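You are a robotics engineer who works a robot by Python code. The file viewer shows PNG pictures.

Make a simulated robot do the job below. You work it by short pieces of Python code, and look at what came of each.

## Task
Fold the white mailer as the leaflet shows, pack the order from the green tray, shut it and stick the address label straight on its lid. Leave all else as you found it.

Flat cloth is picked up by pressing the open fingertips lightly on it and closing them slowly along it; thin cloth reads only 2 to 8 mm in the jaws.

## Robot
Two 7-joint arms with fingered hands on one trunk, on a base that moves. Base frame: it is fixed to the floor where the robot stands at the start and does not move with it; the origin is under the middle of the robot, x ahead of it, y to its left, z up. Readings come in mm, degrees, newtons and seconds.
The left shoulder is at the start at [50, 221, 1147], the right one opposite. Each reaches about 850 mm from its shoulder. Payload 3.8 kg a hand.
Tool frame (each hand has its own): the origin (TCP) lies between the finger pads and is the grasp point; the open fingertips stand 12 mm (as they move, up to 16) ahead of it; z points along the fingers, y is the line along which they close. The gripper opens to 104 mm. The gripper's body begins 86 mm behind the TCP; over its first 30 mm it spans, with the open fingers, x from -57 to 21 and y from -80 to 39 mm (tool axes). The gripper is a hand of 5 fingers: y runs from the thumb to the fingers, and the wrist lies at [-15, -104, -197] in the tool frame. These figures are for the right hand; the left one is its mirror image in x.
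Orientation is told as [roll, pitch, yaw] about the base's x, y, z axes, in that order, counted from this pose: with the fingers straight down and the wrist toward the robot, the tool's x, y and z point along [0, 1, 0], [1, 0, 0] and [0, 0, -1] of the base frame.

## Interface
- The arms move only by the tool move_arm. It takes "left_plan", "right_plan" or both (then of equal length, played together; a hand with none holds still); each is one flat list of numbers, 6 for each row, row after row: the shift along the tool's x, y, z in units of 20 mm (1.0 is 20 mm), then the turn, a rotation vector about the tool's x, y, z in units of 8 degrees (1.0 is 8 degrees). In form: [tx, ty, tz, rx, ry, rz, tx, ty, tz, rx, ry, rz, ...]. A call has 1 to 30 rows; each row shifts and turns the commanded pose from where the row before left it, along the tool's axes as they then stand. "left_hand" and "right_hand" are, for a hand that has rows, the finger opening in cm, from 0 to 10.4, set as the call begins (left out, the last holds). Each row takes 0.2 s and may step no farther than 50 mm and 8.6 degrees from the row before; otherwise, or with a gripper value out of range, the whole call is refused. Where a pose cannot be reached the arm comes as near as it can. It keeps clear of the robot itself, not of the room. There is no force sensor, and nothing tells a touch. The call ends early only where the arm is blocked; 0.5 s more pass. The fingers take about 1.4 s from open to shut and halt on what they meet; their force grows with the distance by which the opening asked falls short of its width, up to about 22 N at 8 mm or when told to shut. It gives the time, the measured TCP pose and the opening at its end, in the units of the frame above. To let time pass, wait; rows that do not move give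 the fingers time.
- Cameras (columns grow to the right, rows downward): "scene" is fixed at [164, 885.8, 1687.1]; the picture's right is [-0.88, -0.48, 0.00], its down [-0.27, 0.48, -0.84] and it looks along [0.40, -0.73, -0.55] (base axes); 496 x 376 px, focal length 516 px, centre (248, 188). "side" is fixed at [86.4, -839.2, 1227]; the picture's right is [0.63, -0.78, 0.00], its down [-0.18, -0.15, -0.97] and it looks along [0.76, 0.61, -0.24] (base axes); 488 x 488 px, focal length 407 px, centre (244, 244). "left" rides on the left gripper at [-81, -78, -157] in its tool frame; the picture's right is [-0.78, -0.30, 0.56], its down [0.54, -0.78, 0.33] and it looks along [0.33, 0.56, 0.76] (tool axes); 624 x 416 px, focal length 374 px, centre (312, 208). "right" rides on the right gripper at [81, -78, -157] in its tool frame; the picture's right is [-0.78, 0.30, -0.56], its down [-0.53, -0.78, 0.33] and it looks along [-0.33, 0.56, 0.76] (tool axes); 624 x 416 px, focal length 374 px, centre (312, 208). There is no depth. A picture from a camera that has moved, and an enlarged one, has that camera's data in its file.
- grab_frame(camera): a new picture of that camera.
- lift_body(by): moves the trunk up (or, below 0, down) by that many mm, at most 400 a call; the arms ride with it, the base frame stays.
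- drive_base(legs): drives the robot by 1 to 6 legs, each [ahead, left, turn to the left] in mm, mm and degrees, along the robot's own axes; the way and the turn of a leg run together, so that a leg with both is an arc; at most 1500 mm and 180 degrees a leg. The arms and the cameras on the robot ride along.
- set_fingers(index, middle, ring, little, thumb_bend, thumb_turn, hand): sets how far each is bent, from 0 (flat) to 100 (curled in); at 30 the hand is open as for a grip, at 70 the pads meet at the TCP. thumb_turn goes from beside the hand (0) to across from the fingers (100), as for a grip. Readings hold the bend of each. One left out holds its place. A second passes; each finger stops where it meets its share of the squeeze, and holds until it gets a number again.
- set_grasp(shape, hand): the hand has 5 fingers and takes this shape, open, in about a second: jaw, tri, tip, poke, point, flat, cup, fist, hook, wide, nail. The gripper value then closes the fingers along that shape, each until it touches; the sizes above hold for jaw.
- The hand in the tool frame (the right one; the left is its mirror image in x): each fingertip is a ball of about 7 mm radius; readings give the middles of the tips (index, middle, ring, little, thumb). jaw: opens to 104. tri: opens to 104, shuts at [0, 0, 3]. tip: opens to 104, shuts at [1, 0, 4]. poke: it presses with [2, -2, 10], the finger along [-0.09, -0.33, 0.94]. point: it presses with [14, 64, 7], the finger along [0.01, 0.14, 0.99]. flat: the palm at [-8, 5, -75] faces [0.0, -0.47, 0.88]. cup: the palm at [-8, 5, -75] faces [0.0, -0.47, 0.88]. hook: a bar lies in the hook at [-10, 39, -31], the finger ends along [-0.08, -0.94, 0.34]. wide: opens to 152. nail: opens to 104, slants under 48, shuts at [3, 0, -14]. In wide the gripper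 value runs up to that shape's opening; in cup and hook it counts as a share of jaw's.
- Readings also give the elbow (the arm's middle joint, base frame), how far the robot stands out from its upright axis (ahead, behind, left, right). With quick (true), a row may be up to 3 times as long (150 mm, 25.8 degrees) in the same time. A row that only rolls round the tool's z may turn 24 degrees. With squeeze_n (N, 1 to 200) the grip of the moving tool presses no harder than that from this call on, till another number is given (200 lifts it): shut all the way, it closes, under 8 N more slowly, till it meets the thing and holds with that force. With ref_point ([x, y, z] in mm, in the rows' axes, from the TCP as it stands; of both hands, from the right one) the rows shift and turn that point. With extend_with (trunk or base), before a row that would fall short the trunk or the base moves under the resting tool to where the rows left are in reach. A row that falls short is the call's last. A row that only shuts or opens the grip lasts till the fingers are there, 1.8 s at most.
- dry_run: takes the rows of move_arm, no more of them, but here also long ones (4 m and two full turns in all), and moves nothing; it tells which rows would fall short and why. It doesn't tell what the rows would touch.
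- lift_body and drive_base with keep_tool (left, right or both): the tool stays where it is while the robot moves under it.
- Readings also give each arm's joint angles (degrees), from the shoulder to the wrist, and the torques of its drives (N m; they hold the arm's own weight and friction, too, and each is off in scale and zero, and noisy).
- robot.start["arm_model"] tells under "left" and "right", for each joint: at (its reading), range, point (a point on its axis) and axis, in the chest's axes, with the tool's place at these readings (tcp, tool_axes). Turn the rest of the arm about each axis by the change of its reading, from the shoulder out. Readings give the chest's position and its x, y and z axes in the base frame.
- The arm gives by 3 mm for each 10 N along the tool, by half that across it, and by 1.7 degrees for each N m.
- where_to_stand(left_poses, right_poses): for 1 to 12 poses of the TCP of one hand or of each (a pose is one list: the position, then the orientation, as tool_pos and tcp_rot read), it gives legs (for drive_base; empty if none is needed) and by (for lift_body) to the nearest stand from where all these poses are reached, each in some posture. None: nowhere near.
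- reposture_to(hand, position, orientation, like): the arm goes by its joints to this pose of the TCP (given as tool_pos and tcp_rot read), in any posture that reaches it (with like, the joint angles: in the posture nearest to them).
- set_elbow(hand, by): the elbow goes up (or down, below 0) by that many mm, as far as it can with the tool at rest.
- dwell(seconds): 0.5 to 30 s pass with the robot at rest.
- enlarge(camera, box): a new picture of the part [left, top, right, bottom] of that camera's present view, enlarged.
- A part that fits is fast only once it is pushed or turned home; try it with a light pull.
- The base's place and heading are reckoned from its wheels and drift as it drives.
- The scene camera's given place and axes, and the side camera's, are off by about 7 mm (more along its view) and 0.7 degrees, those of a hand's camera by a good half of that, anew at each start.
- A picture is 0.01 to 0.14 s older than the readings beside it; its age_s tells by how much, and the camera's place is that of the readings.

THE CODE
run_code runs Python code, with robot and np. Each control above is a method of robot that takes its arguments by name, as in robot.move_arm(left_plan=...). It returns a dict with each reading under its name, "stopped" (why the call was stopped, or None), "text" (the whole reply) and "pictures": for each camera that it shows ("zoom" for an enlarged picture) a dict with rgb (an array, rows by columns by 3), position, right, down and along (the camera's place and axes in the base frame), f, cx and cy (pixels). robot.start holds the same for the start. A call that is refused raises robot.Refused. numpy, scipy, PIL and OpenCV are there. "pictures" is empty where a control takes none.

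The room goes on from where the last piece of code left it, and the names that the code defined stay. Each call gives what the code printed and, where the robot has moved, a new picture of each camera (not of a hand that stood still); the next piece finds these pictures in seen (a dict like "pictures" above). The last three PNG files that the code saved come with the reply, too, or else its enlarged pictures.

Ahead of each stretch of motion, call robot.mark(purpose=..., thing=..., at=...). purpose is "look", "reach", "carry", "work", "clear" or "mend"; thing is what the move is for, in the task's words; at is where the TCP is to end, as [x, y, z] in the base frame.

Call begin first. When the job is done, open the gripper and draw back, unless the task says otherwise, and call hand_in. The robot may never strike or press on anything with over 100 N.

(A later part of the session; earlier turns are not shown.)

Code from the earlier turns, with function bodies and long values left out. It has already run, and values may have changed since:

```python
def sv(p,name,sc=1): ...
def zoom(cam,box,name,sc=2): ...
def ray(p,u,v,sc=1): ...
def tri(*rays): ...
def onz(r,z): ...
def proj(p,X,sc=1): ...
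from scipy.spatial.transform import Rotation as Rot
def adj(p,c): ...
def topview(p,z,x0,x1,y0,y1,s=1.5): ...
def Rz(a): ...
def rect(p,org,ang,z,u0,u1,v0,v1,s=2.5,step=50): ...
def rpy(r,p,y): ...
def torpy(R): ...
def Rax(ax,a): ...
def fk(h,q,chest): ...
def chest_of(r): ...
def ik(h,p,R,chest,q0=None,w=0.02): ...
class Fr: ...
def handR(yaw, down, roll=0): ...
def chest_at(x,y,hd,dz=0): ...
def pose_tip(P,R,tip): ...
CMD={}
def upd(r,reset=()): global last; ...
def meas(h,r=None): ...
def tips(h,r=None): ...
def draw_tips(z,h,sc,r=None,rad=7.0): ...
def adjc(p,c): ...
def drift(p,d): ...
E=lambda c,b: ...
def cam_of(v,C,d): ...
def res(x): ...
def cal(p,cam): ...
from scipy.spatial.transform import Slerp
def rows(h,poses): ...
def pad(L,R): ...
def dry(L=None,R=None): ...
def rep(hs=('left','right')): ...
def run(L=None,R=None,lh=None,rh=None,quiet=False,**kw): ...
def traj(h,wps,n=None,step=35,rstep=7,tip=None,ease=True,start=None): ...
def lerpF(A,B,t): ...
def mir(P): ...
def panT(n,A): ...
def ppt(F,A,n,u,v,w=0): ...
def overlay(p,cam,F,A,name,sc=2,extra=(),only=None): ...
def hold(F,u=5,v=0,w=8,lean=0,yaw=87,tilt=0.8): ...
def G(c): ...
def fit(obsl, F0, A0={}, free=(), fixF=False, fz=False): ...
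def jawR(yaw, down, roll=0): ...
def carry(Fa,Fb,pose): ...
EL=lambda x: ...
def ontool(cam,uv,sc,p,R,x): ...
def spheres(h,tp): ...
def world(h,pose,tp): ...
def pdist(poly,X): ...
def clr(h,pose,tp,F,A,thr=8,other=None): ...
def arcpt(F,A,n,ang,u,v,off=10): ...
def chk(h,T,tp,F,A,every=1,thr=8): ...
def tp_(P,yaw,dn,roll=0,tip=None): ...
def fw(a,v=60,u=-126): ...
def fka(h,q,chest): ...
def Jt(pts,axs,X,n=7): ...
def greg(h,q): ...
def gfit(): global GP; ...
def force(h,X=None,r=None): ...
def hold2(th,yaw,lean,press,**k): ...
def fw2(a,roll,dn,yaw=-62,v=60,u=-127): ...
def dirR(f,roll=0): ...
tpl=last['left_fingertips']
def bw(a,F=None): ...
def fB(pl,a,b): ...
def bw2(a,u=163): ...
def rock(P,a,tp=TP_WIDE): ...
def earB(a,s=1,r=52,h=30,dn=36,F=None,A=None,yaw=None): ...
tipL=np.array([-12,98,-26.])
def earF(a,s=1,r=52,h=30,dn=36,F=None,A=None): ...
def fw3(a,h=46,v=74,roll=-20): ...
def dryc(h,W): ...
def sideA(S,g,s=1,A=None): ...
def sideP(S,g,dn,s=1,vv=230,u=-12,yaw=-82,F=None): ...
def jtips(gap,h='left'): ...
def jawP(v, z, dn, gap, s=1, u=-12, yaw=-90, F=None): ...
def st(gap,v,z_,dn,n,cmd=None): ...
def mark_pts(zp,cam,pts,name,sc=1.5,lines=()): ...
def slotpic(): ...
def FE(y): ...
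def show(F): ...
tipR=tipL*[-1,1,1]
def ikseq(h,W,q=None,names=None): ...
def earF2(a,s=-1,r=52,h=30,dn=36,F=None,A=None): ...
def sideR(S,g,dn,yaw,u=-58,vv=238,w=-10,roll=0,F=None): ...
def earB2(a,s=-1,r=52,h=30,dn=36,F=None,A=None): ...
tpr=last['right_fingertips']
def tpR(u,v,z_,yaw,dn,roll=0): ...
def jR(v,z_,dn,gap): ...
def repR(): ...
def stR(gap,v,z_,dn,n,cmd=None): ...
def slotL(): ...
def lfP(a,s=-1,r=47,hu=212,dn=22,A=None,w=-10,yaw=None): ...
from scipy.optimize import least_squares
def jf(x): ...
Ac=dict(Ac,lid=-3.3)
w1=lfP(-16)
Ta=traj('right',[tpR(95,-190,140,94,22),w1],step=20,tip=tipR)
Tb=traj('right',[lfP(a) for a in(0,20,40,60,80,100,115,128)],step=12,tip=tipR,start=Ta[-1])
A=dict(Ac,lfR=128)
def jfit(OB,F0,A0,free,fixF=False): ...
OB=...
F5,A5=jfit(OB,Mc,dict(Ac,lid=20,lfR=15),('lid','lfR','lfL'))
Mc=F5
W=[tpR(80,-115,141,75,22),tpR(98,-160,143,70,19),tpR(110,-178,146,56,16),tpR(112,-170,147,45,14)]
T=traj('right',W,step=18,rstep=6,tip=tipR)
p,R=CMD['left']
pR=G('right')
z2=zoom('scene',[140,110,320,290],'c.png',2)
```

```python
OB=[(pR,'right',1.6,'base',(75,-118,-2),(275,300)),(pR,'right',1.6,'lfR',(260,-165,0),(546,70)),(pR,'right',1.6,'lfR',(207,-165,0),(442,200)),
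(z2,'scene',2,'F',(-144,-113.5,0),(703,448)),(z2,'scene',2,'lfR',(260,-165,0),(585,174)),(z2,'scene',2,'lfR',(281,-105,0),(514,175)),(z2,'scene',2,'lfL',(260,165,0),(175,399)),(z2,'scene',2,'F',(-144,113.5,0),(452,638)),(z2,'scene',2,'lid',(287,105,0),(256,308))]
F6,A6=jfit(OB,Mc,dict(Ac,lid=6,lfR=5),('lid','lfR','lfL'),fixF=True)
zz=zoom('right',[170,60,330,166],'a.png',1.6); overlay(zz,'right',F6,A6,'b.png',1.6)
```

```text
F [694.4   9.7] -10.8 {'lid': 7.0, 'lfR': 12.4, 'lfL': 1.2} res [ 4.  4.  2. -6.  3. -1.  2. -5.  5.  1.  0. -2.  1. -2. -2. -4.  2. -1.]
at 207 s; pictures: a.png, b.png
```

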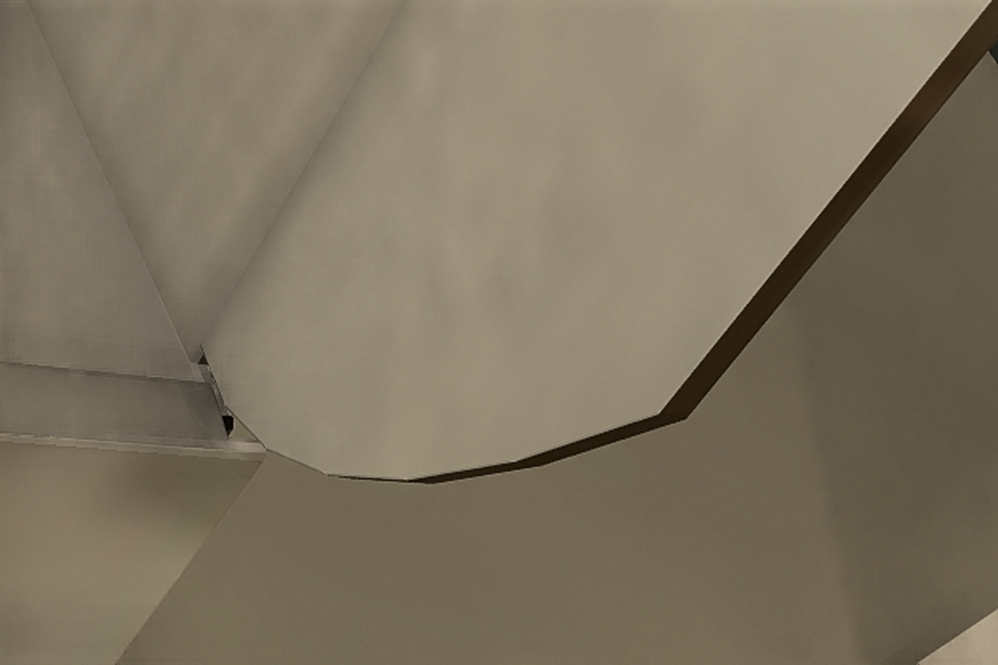

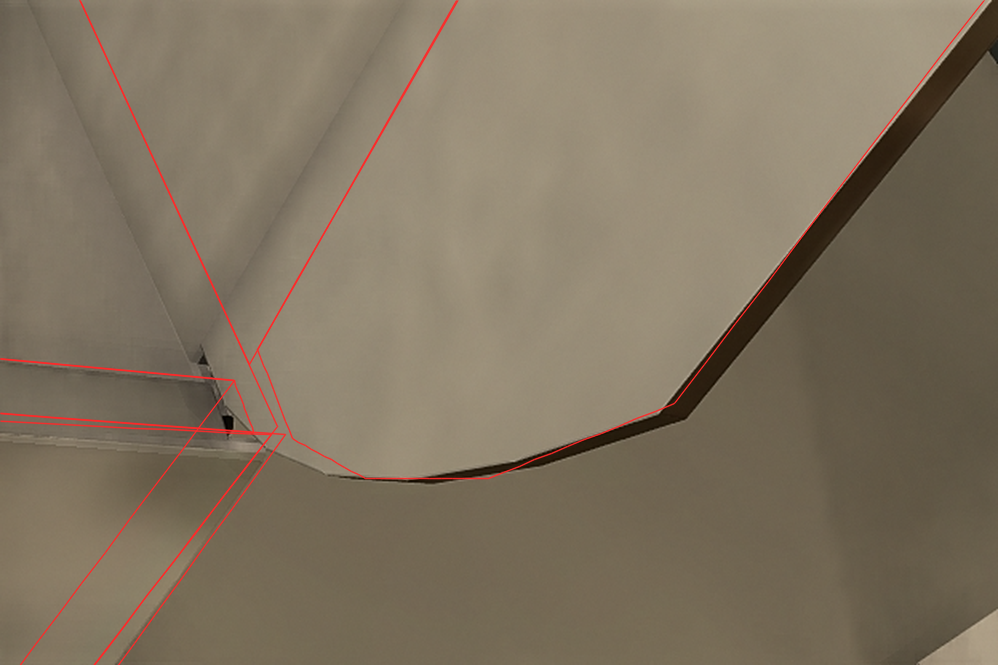

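```python
za=zoom('left',[70,105,160,165],'a.png',1.6); mark_pts(za,'left',[],'a.png',1.6)
zb=zoom('right',[185,105,245,145],'b.png',1.6); mark_pts(zb,'right',[],'b.png',1.6)
P=proj(cal(G('scene'),'scene'),Mc.p(73,113,70)); print(P)
zc_=zoom('scene',[int(P[0])-25,int(P[1])-22,int(P[0])+25,int(P[1])+16],'c.png',2); mark_pts(zc_,'scene',[],'c.png',2)
```

```text
[172.  234.1]
at 207 s; pictures: a.png, b.png, c.png
```

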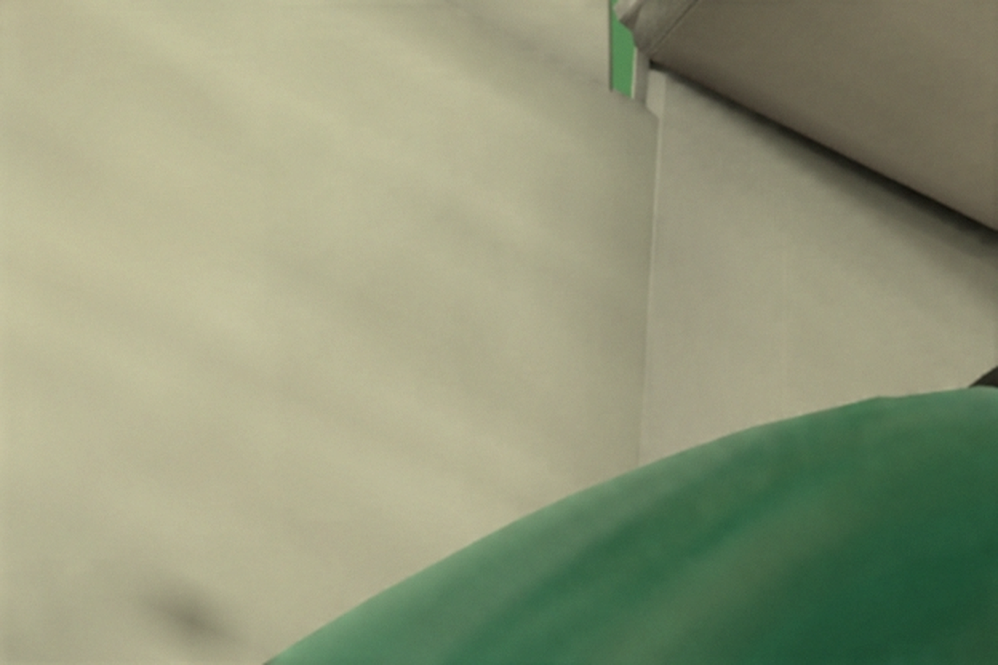

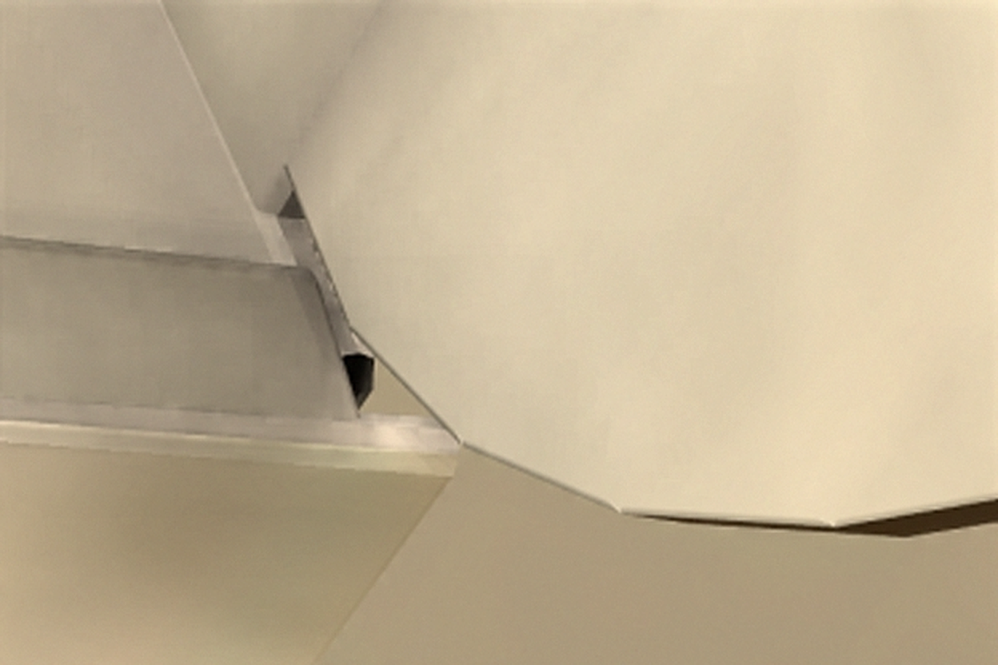

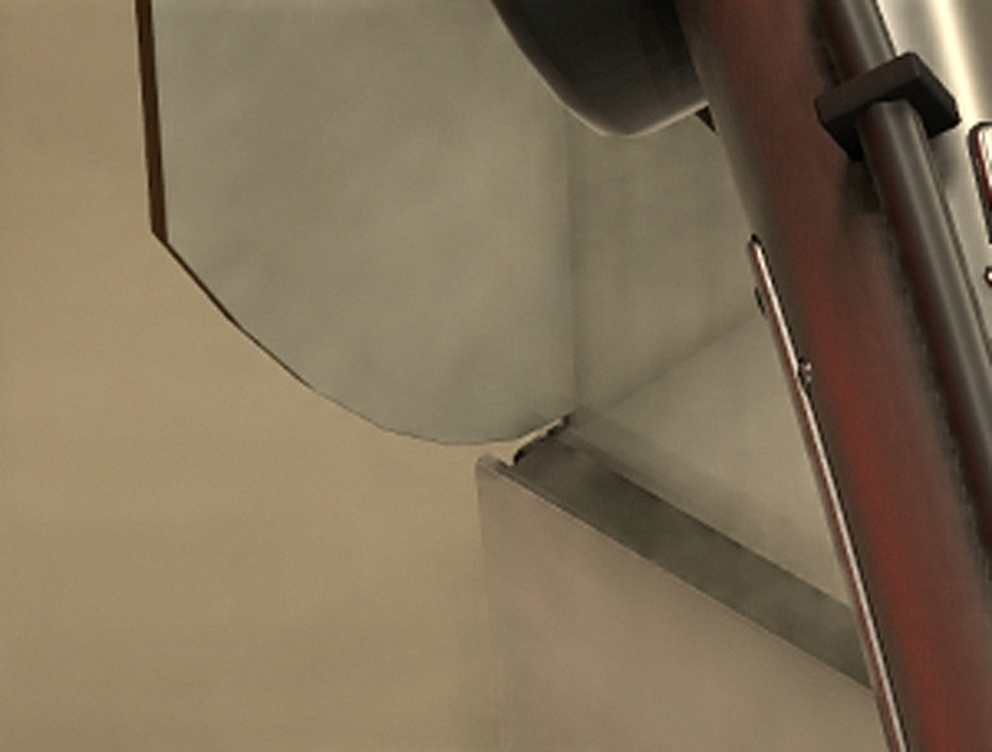

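```python
def plow(a,s=-1,A=None,hu=220,h=42,dn=14,d=15,off=0):
    n='lf'+('L' if s>0 else 'R'); B=dict(A or Ac); B[n]=a
    R=handR(Mc.ang-s*h,dn,0); f=Rz(Mc.ang-s*h)@np.array([np.cos(np.radians(dn)),0,-np.sin(np.radians(dn))])
    nn=Rz(Mc.ang-s*h)@np.array([0,s,0.])
    if a+h<=93: P=ppt(Mc,B,n,hu,s*165,-2)+nn*(8+off)+f*d
    else: P=ppt(Mc,B,n,hu-4,s*(165-d),-10)
    return pose_tip(P,R,tipL*[s,1,1])
Ac=dict(Ac,lid=7,lfR=12.4)
W=[plow(12,off=8)]+[plow(a,A=dict(Ac,lid=l)) for a,l in((14,7),(25,9),(37,9),(50,8),(58,7))]
for w in W: print(Mc.inv(w[0]+w[1]@tipR).round(0))
T=traj('right',W,step=9,tip=tipR); print(len(T))
robot.mark(purpose='work',thing='right side flap of the lid',at=[float(a) for a in T[-1][0]])
run(R=T,quiet=True)
print(last['t'],Mc.inv(tips('right')[0]),force('right',tipR),force('left'),last['right_bend'])
A=dict(Ac,lfR=58)
pR=G('right'); overlay(pR,'right',Mc,A,'a.png',1.6)
z2=zoom('scene',[140,110,320,290],'c.png',2); overlay(z2,'scene',Mc,A,'c.png',2)
```

```text
[  80. -166.  142.]
[  73. -160.  141.]
[  59. -156.  139.]
[  48. -150.  138.]
[  40. -141.  138.]
[  37. -137.  139.]
11
210.0 [  38.9 -139.1  141.9] [0.6 2.9 0.1] [  2.8   0.1 -19.7] [0.0, 100.0, 100.0, 100.0, 58.0, 100.0]
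at 211 s; pictures: scene, right, side, a.png, c.png
```

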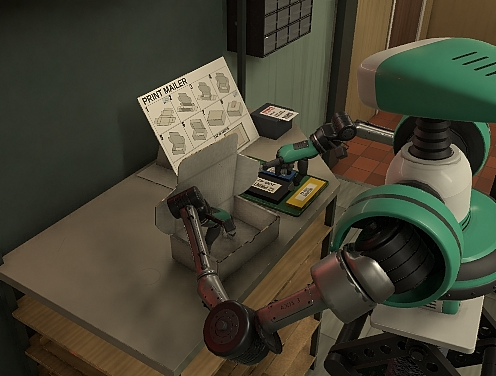

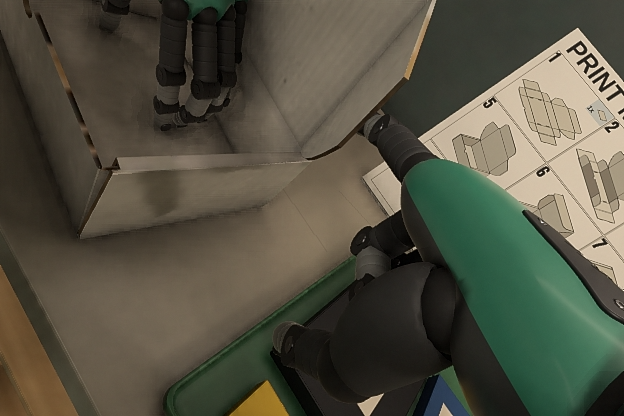

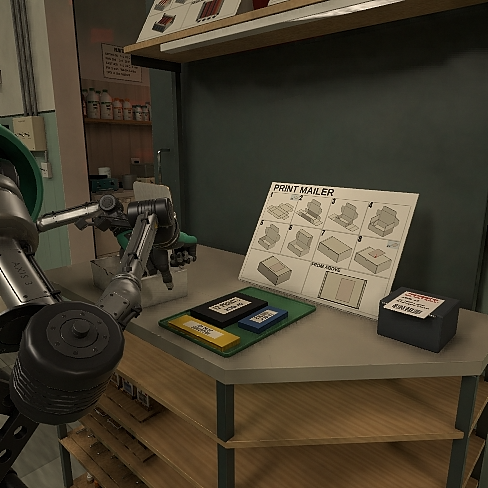

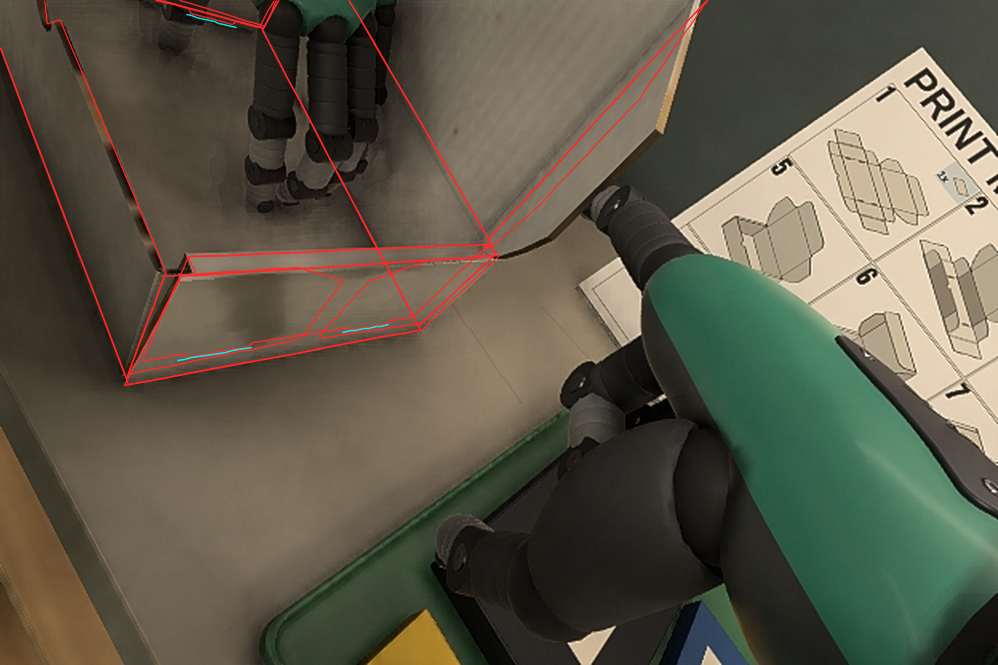

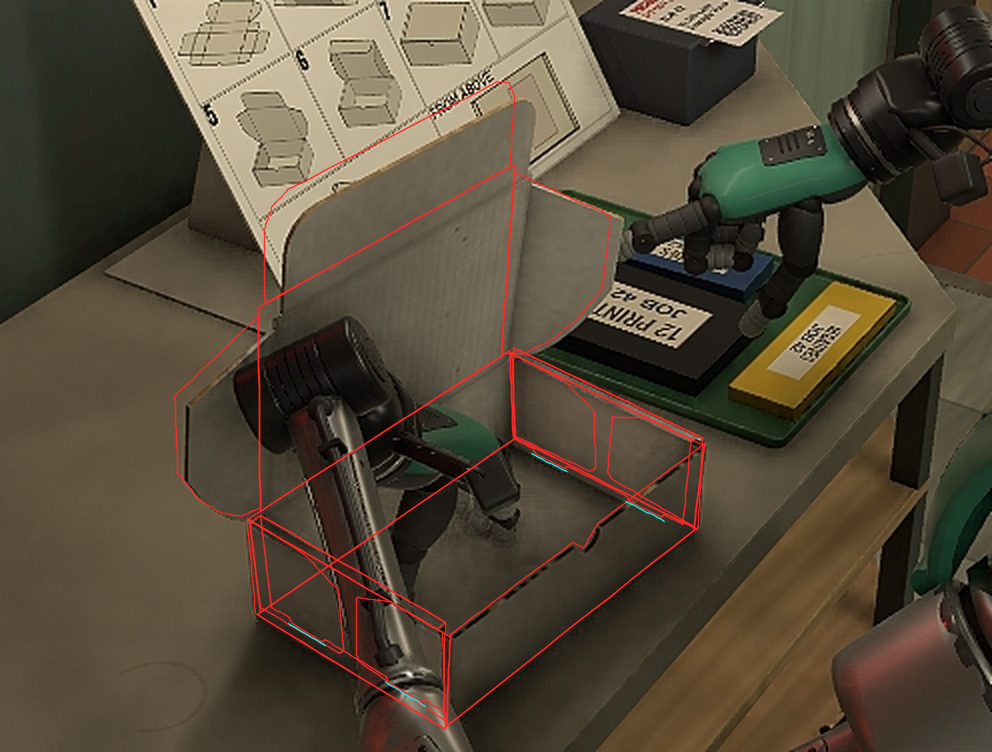

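```python
OB=[(pR,'right',1.6,'lfR',(260,-165,0),(657,129)),(pR,'right',1.6,'lfR',(207,-165,0),(548,237)),
(z2,'scene',2,'lfR',(260,-165,0),(626,219)),(z2,'scene',2,'lfR',(281,-105,0),(532,184)),(z2,'scene',2,'lfL',(260,165,0),(189,407)),(z2,'scene',2,'lid',(287,105,0),(275,318))]
F6,A6=jfit(OB,Mc,dict(Ac,lid=12,lfR=45),('lid','lfR'),fixF=True)
Rp,tp0=panT('lfR',A6); print('tip in flap coords',(Mc.inv(tips('right')[0])-tp0)@Rp)
for a,l in((60,10),(75,8),(90,6),(105,4),(120,2),(130,1)):
    print(a,Mc.inv(ppt(Mc,dict(Ac,lid=l,lfR=a),'lfR',220,-147,-9.5)).round(0))
```

```text
F [694.4   9.7] -10.8 {'lid': 11.3, 'lfR': 45.2} res [-8.  6. -1.  5. -5. -5. -4. -4. -3. -3. -3. -1.]
tip in flap coords [ 220.5 -146.6   -6.8]
60 [  34. -134.  141.]
75 [  30. -125.  142.]
90 [  29. -114.  143.]
105 [  30. -103.  145.]
120 [ 35. -92. 146.]
130 [ 39. -85. 147.]
at 211 s; pictures: none, as the robot has not moved
```

```python
def lface(a,l,s=-1,h=44,r=43,w=-6,dn=14):
    n='lf'+('L' if s>0 else 'R')
    return pose_tip(ppt(Mc,dict(Ac,lid=l,**{n:a}),n,218,s*(105+r),w),handR(Mc.ang-s*h,dn,0),tipL*[s,1,1])
W=[lface(a,l,h=h) for a,l,h in((60,10,43),(75,8,44),(90,7,46),(105,5,48),(118,3,50),(128,2,52))]
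T=traj('right',W,step=9,tip=tipR); print(len(T))
chk('right',T[-1:],tpr,Mc,dict(Ac,lid=2,lfR=128))
run(R=T,quiet=True)
print(last['t'],Mc.inv(tips('right')[0]),force('right',tipR),force('left'),last['right_bend'])
A=dict(Ac,lfR=128,lid=2)
pR=G('right'); overlay(pR,'right',Mc,A,'a.png',1.6)
z2=zoom('scene',[140,110,320,290],'c.png',2); overlay(z2,'scene',Mc,A,'c.png',2)
```

```text
8
0 ['lfR:index 6', 'lfR:index_tip -2']
213.4 [ 41.8 -88.4 139.6] [ 2.8  2.6 -0.7] [  1.9  -0.4 -19.4] [1.0, 100.0, 100.0, 100.0, 57.0, 100.0]
at 214 s; pictures: scene, right, side, a.png, c.png
```

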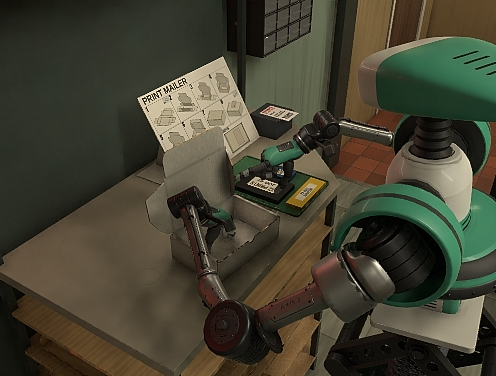

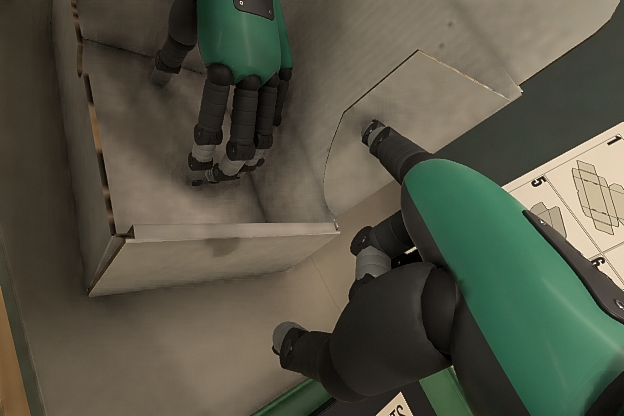

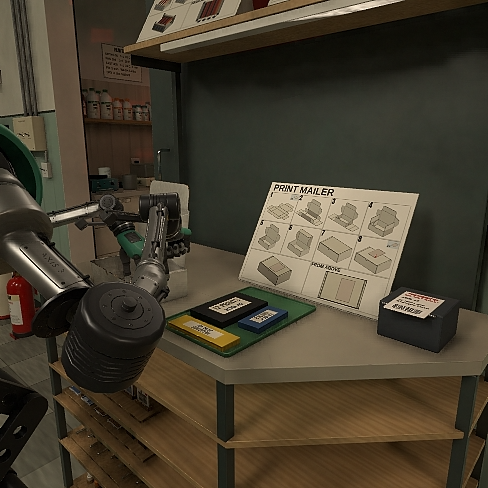

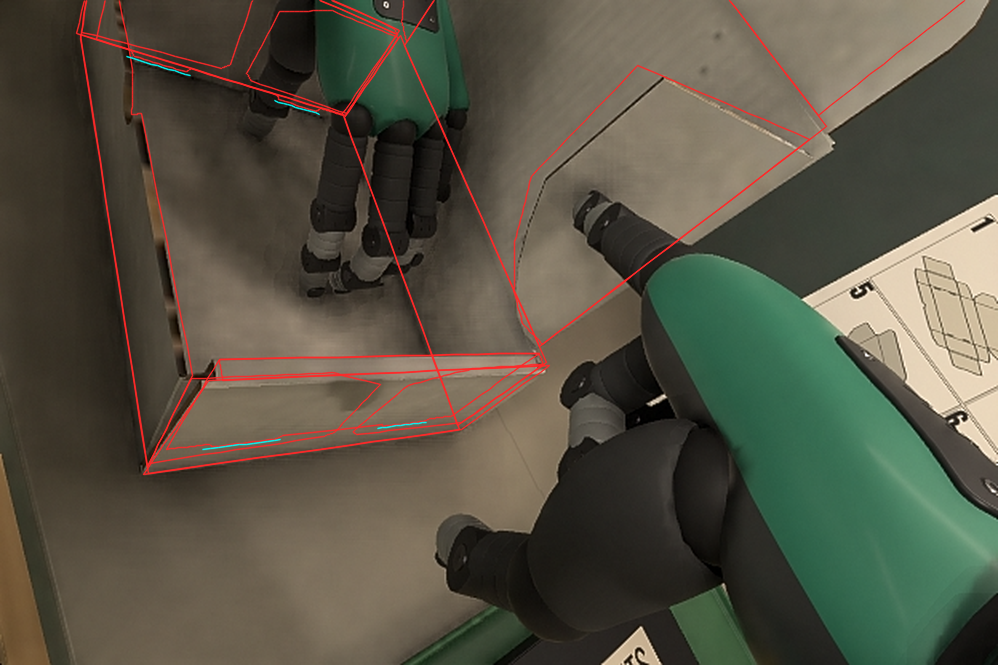

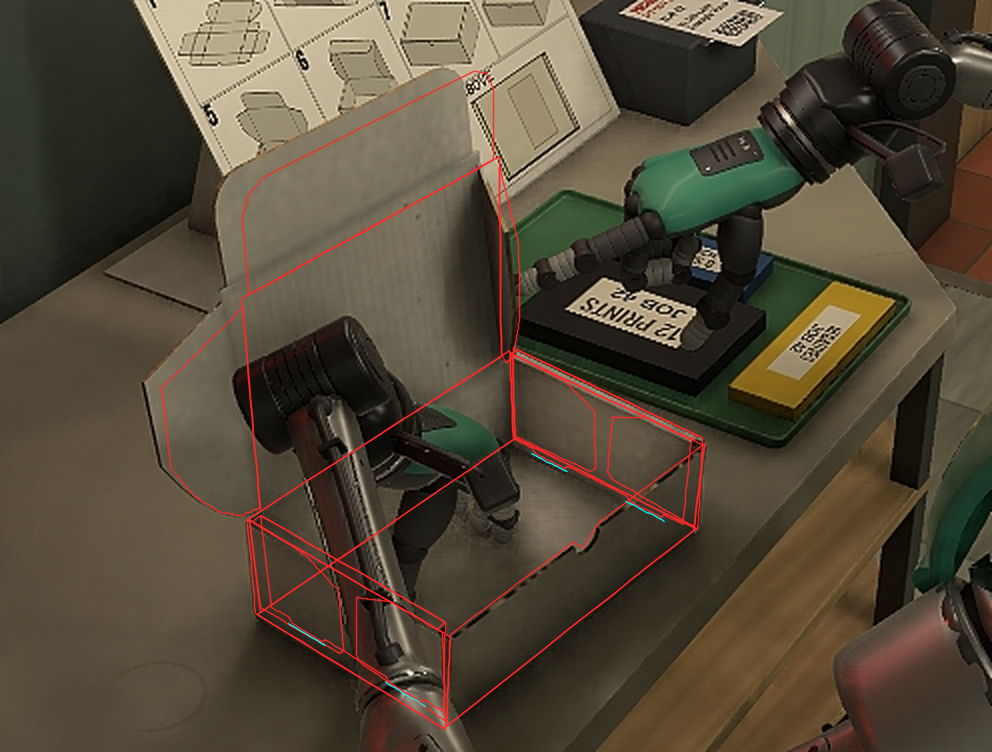

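```python
OB=[(pR,'right',1.6,'lfR',(260,-165,-2),(664,79)),(pR,'right',1.6,'lfR',(207,-165,-2),(546,180)),(pR,'right',1.6,'lfR',(281,-105,-2),(812,154)),
(z2,'scene',2,'lfL',(260,165,0),(145,385)),(z2,'scene',2,'lid',(287,105,0),(221,293)),(z2,'scene',2,'lfR',(260,-165,0),(510,244))]
F6,A6=jfit(OB,Mc,dict(Ac,lid=0,lfR=120),('lid','lfR'),fixF=True)
```

```text
F [694.4   9.7] -10.8 {'lid': -2.7, 'lfR': 124.4} res [ -0.  -6.   1.  -0.   9.  -3.   5.  -3.   6.  -1.   3. -10.]
at 214 s; pictures: none, as the robot has not moved
```

```python
Ac=dict(Ac,lid=2,lfR=83)
pre=(np.array([715.,-352,985]),jawR(-3,90))
W=[tpR(32,-108,141,50,14),tpR(18,-140,143,46,15),(np.array([672.,-262,975]),jawR(22,82)),pre]
TR=traj('right',W,step=30)
p,R=CMD['left']; TJ93=np.array(last['left_fingertips'])
def tpLf(u,v,z_,yaw,dn,roll=0): return pose_tip(Mc.p(u,v,z_),handR(Mc.ang+yaw,dn,roll),tipL)
Lw=tpLf(92,205,146,-46,15)
Rm=Slerp([0,1],Rot.from_matrix([R,Lw[1]]))
WL=[(p+[0,0,40],R),(Mc.p(-3,40,98),R),(Mc.p(-12,130,112),Rm(0.25).as_matrix()),(Mc.p(-5,235,108),Rm(0.7).as_matrix()),Lw]
TL=[CMD['left']]*2+traj('left',WL,step=36)
print(len(TR),len(TL),Mc.inv(Lw[0]))
chk('left',TL[3:],TJ93,Mc,Ac,thr=10); chk('right',TR[2:],tpr,Mc,Ac,thr=10); print(clr('left',Lw,tpl,Mc,Ac,25))
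dry(L=TL,R=TR)
```

```text
10 14 [ 38.4 277.8  98.6]
[]
14 rows: every row is in reach
left fingertips at the last pose, as now bent (base frame): [[810.0, 226.0, 961.0], [824.0, 236.0, 961.0], [839.0, 245.0, 965.0], [849.0, 256.0, 981.0], [757.0, 317.0, 938.0]]
right fingertips at the last pose, as now bent (base frame): [[814.0, -354.0, 1010.0], [710.0, -362.0, 1042.0], [706.0, -378.0, 1048.0], [705.0, -389.0, 1052.0], [692.0, -353.0, 982.0]]
at 214 s; pictures: scene, side
```

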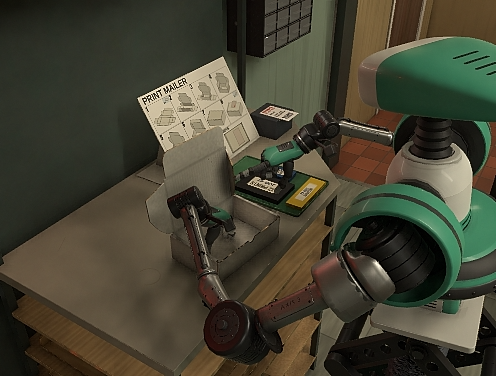

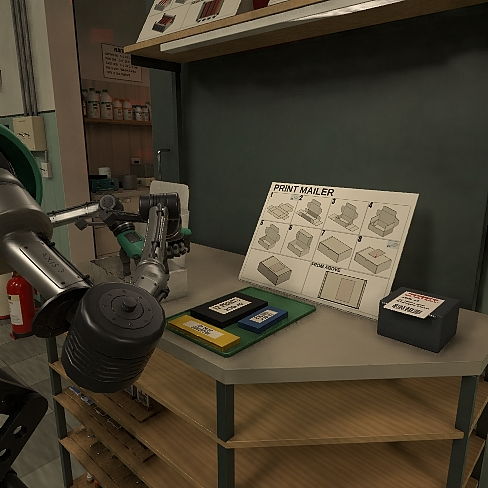

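```python
robot.mark(purpose='reach',thing='blue slide box on the green tray',at=[727.,-362.,863.])
TL=[CMD['left']]+TL
TR=traj('right',W,n=len(TL)-2)
run(L=TL,R=TR,rh=10.4,quiet=True)
r=robot.set_fingers(index=0,middle=100,ring=100,little=100,thumb_bend=58,thumb_turn=100,hand='left'); upd(r)
print(r['t'],r['right_bend'],r['left_bend']); rep(['right'])
pR=G('right'); sv(pR,'a.png',1.6)
pL=G('left'); overlay(pL,'left',Mc,Ac,'b.png',1.6)
z2=zoom('scene',[140,110,320,290],'c.png',2); overlay(z2,'scene',Mc,Ac,'c.png',2)
```

```text
219.1 [32.0, 30.0, 30.0, 31.0, 34.0, 97.0] [11.0, 71.0, 70.0, 64.0, 52.0, 100.0]
right pos [ 716.8 -354.4  984.3] rpy [-0.2 -0.2 -2.8] err [ 1.8 -2.4 -0.7] [-0.2 -0.2  0.2] gap 104.1 
   q [14.7, 81.1, -1.4, 118.7, 64.5, -69.0, 35.1] tq [7.08, 9.27, 13.32, 1.06, -0.16, 0.7, -0.08] elb [316.9, -501.7, 1129.1] 
   tips [[5.9, 54.3, 3.4], [-11.0, 59.2, 3.6], [-27.6, 59.6, -0.3], [-43.4, 56.6, -19.3], [0.2, -59.8, 1.3]]
at 219 s; pictures: scene, right, left, side, a.png, b.png, c.png
```

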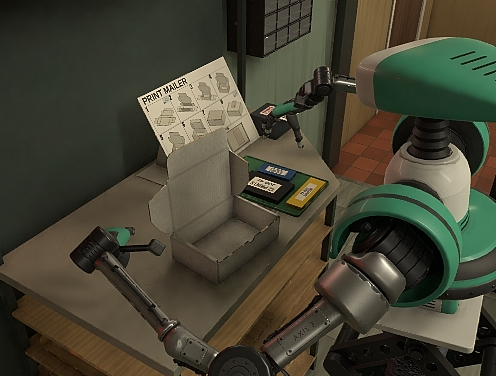

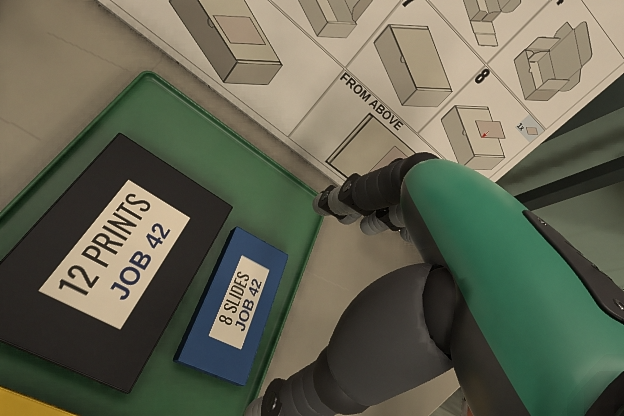

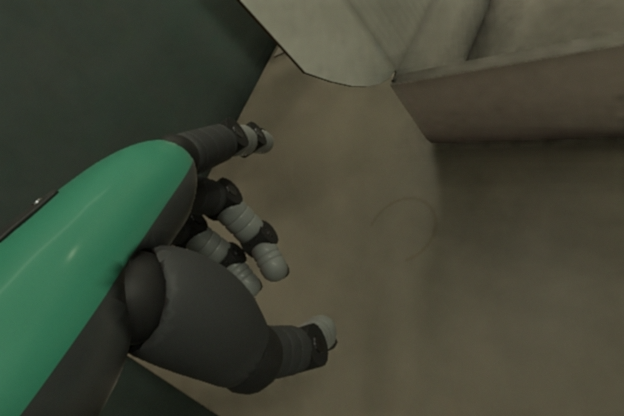

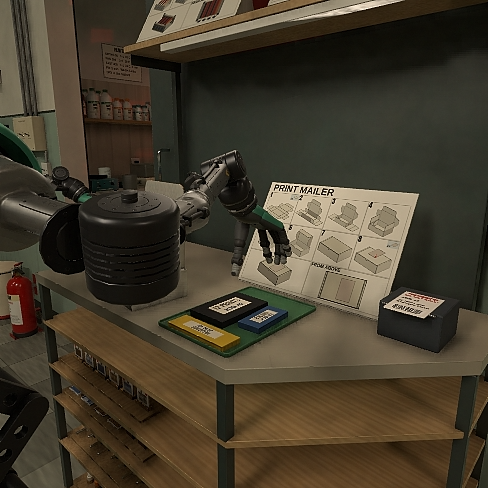

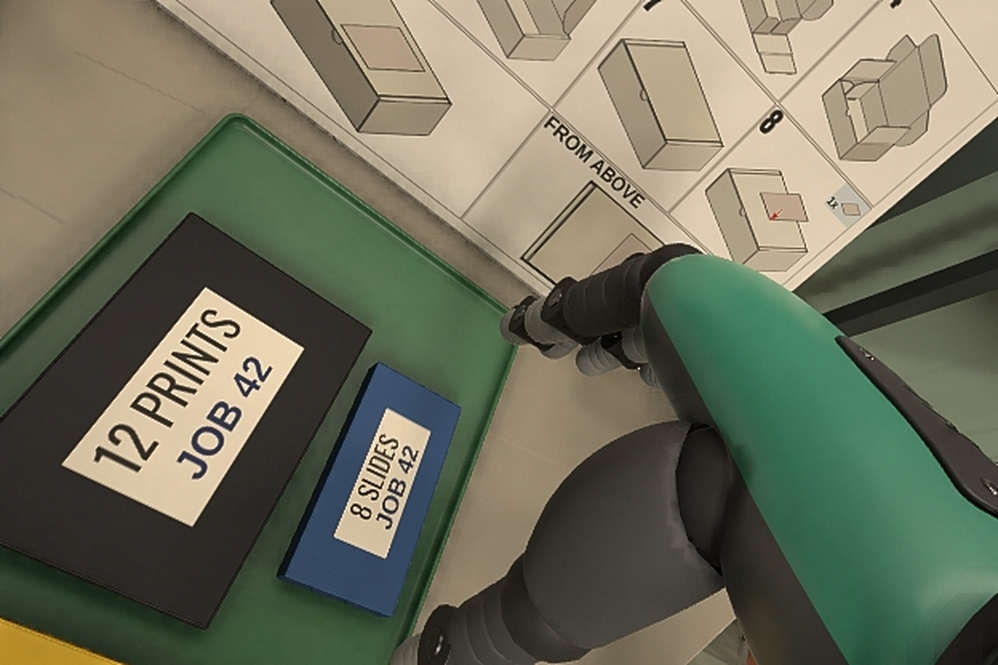

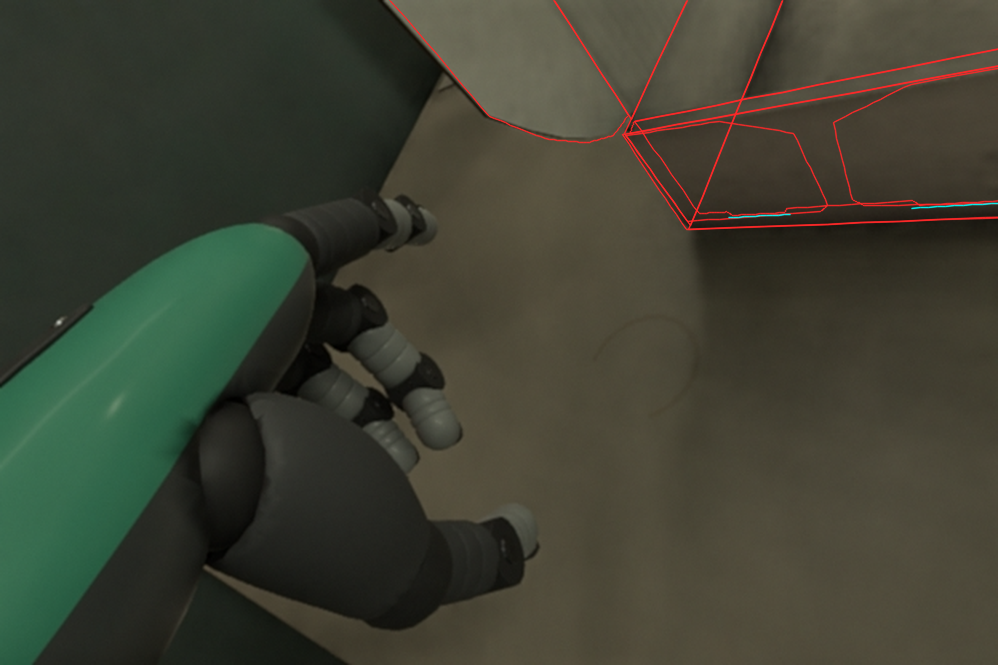

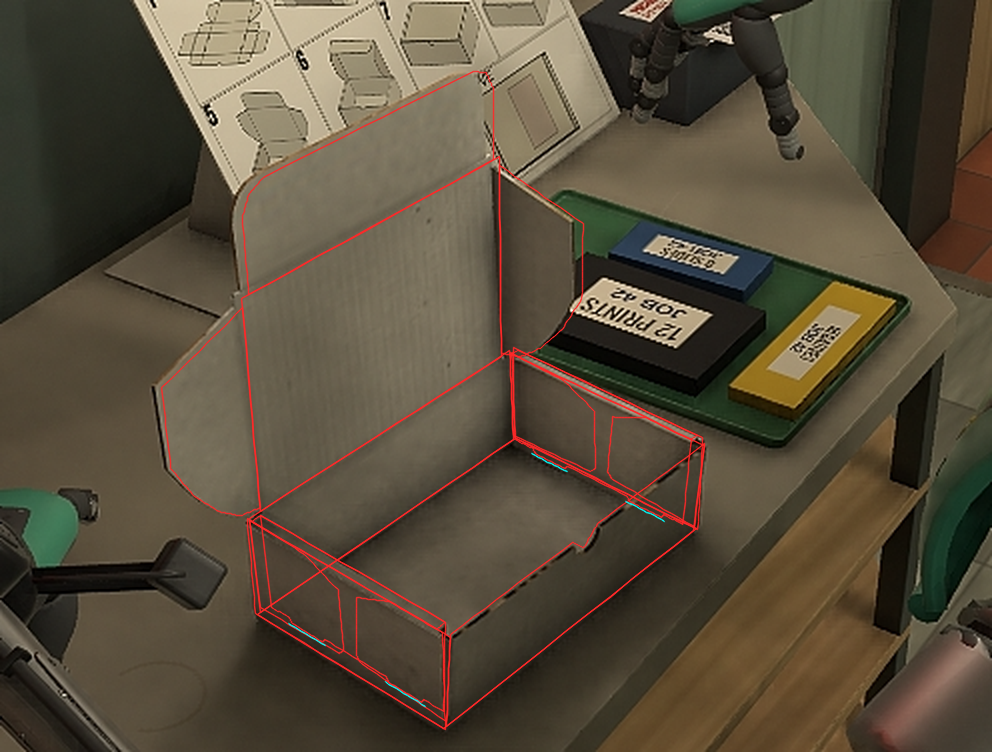

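```python
zs=zoom('side',[160,275,325,365],'a.png',2.4)
zt=zoom('scene',[228,150,333,222],'b.png',2.2)
zr=zoom('right',[0,110,330,416],'c.png',2)
```

```text
at 219 s; pictures: a.png, b.png, c.png
```

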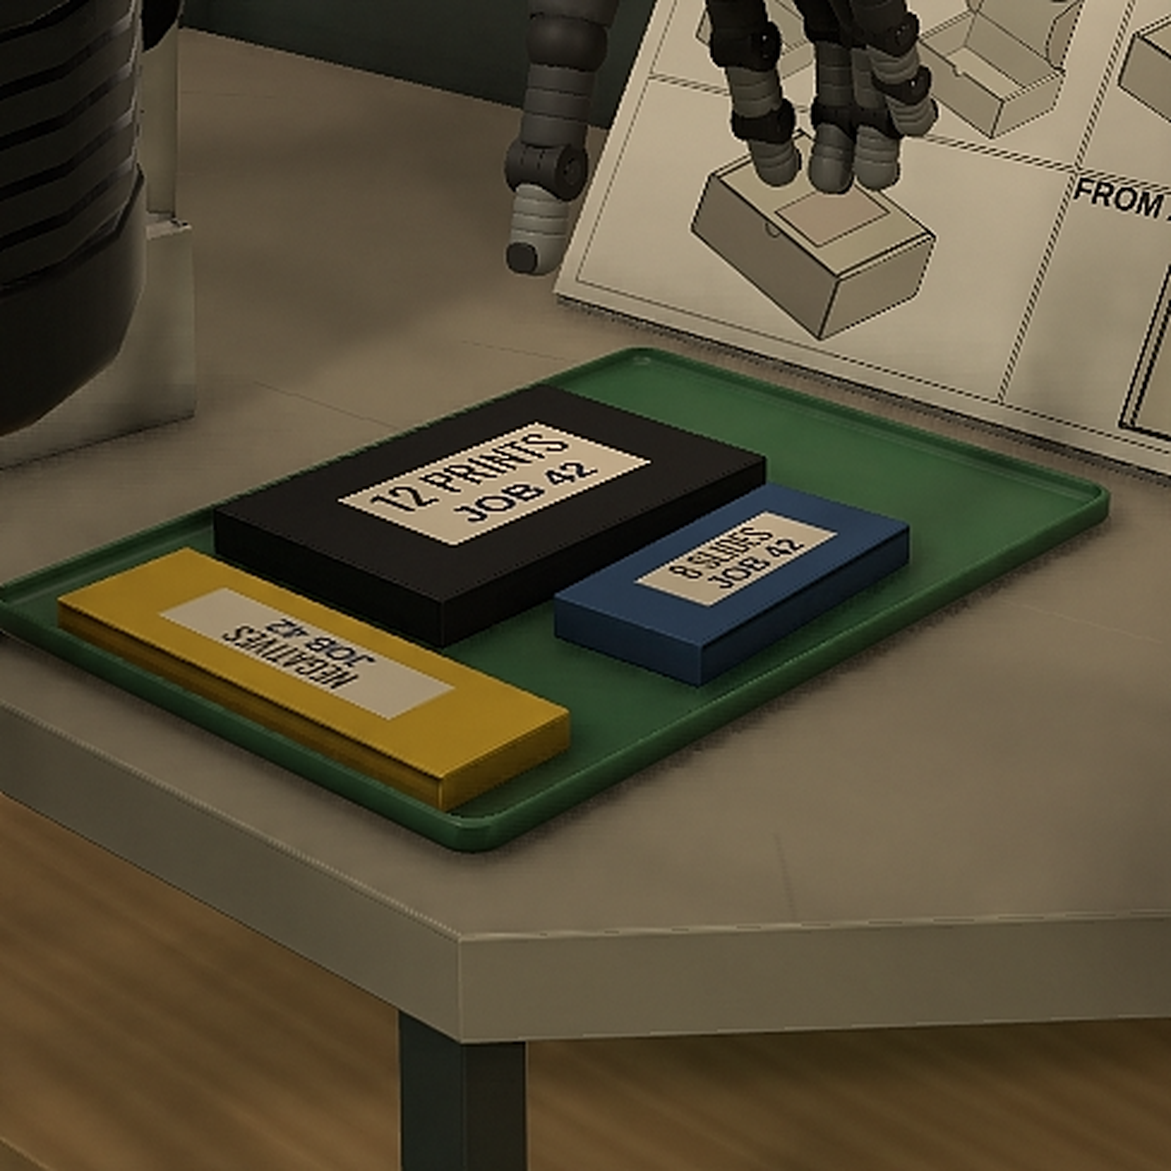

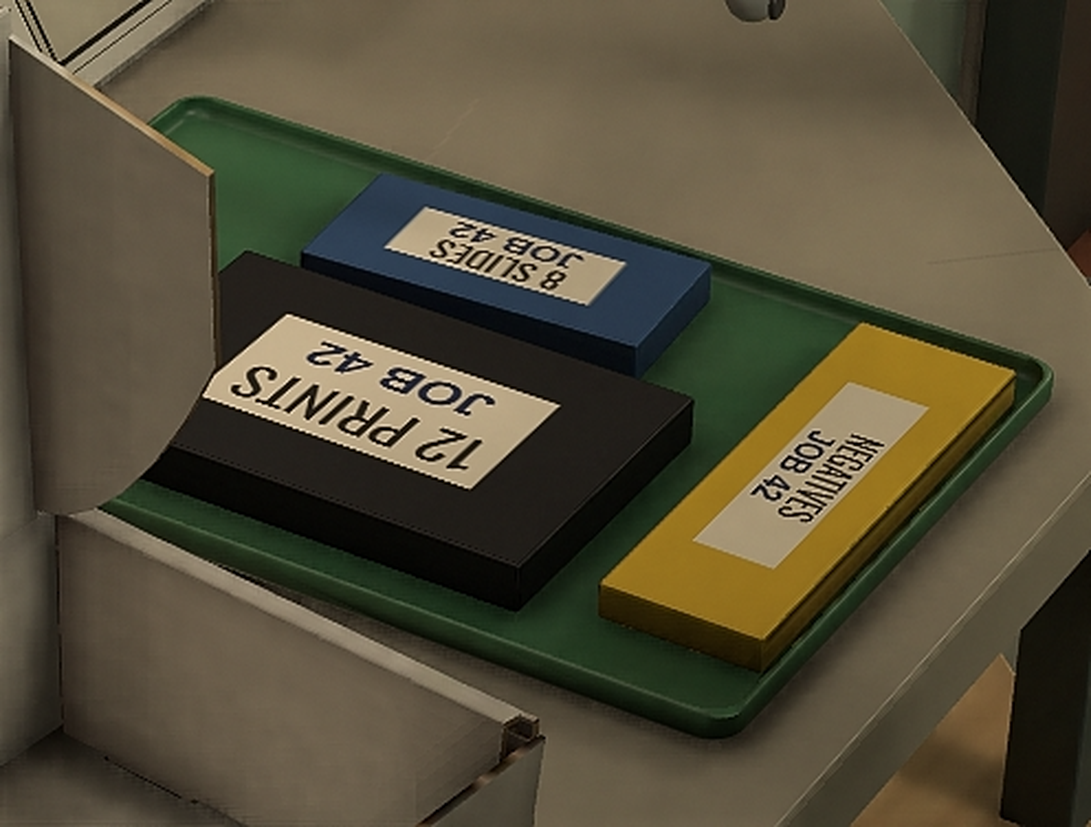

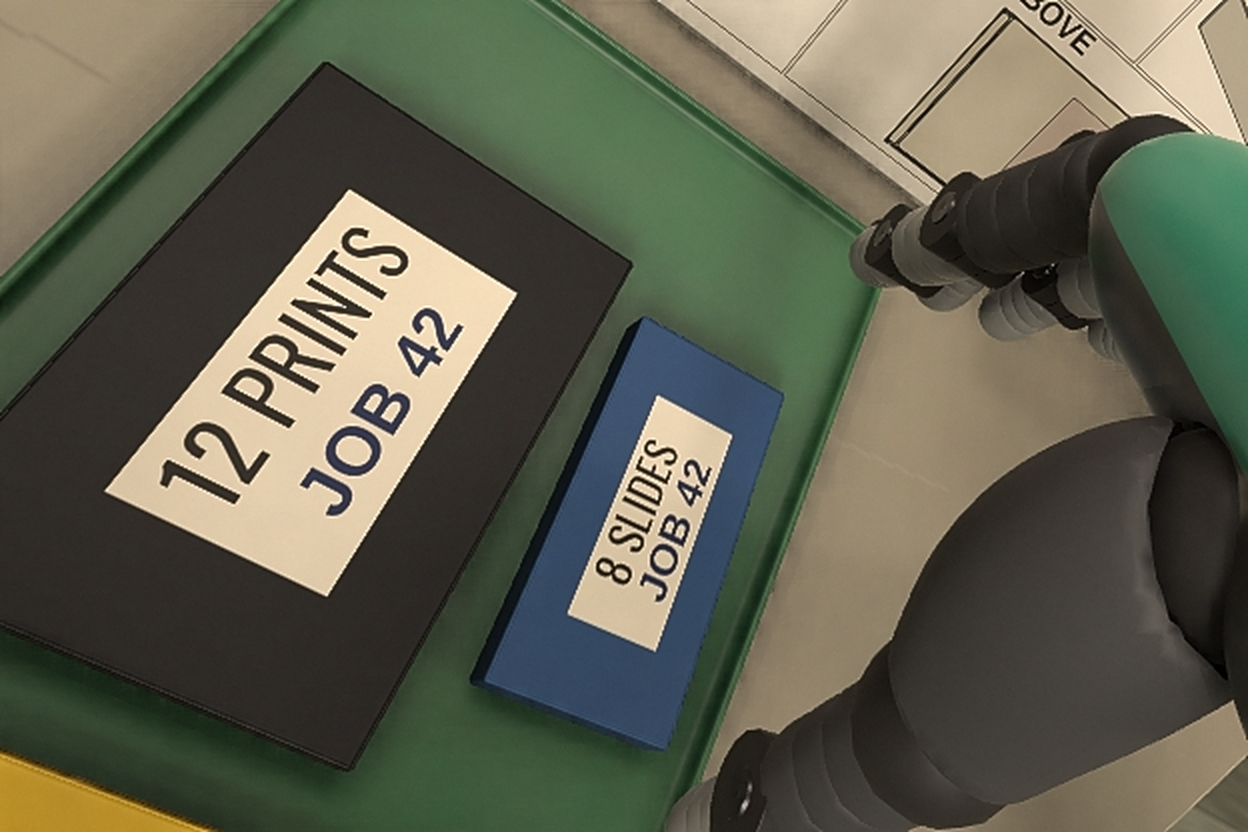

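```python
cs,ct,cr=cal(zs,'side'),cal(zt,'scene'),cal(zr,'right')
PT={'blue FL':((555,595),(636,347),(484,680)),'blue FR':((700,645),(710,263),(667,749)),'blue BR':((909,523),(381,175),(783,394)),'blue BL':((769,483),(301,251),(642,317)),
'black FR':((442,601),(692,396),(350,766)),'black BR':((766,458),(246,250),(632,265)),'black BL':((541,384),None,(326,63)),'black FL':((214,509),(518,566),None),
'yel FL':((57,598),(762,639),None),'yel FR':((441,778),(1014,371),None),'yel BR':((570,712),(862,323),None),'yel BL':((189,547),(599,585),None),
'yel FR bot':((442,810),(1014,403),None),'blue FR bot':((700,685),(710,300),None),'rim FR':((470,818),(1046,368),None),'rim BL':((638,351),None,None)}
IT={}
for k,(a,b,c) in PT.items():
    rs=[ray(q,*px,sc) for q,px,sc in((cs,a,2.4),(ct,b,2.2),(cr,c,2)) if px]
    if len(rs)<2: continue
    X,e=tri(*rs); IT[k]=X
    print(k,X.round(1),np.round(e,1), onz(rs[-1],X[2]).round(1) if c else '')
```

```text
blue FL [ 682.5 -336.7  867.9] [0.3 0.6 0.8] [ 681.7 -336.6  867.9]
blue FR [ 682.8 -389.5  868.2] [0.3 0.9 1. ] [ 681.8 -389.5  868.2]
blue BR [ 791.4 -388.5  867.8] [0.5 1.1 1.3] [ 790.3 -389.1  867.8]
blue BL [ 790.9 -335.8  867.9] [0.2 1.1 1.1] [ 789.7 -336.2  867.9]
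black FR [ 656.1 -316.4  870.1] [0.5 0.6 0.6] [ 655.7 -315.9  870.1]
black BR [ 803.7 -325.6  869.7] [0.4 1.3 1.3] [ 802.6 -326.3  869.7]
black BL [ 808.3 -226.1  870.7] [0.6 0.6] [ 808.8 -226.5  870.7]
black FL [ 661.8 -216.2  869.6] [0.4 0.4] 
yel FL [ 592.7 -222.6  866. ] [0.2 0.2] 
yel FR [ 584.1 -381.6  865.6] [0.4 0.4] 
yel BR [ 632.6 -384.2  865.7] [0.2 0.2] 
yel BL [ 642.1 -225.2  865.5] [0.3 0.3] 
yel FR bot [ 583.6 -381.5  855.9] [0.6 0.6] 
blue FR bot [ 683.  -389.6  855.7] [0.2 0.2] 
rim FR [ 579.4 -395.4  860.8] [0.1 0.1]
at 219 s; pictures: none, as the robot has not moved
```

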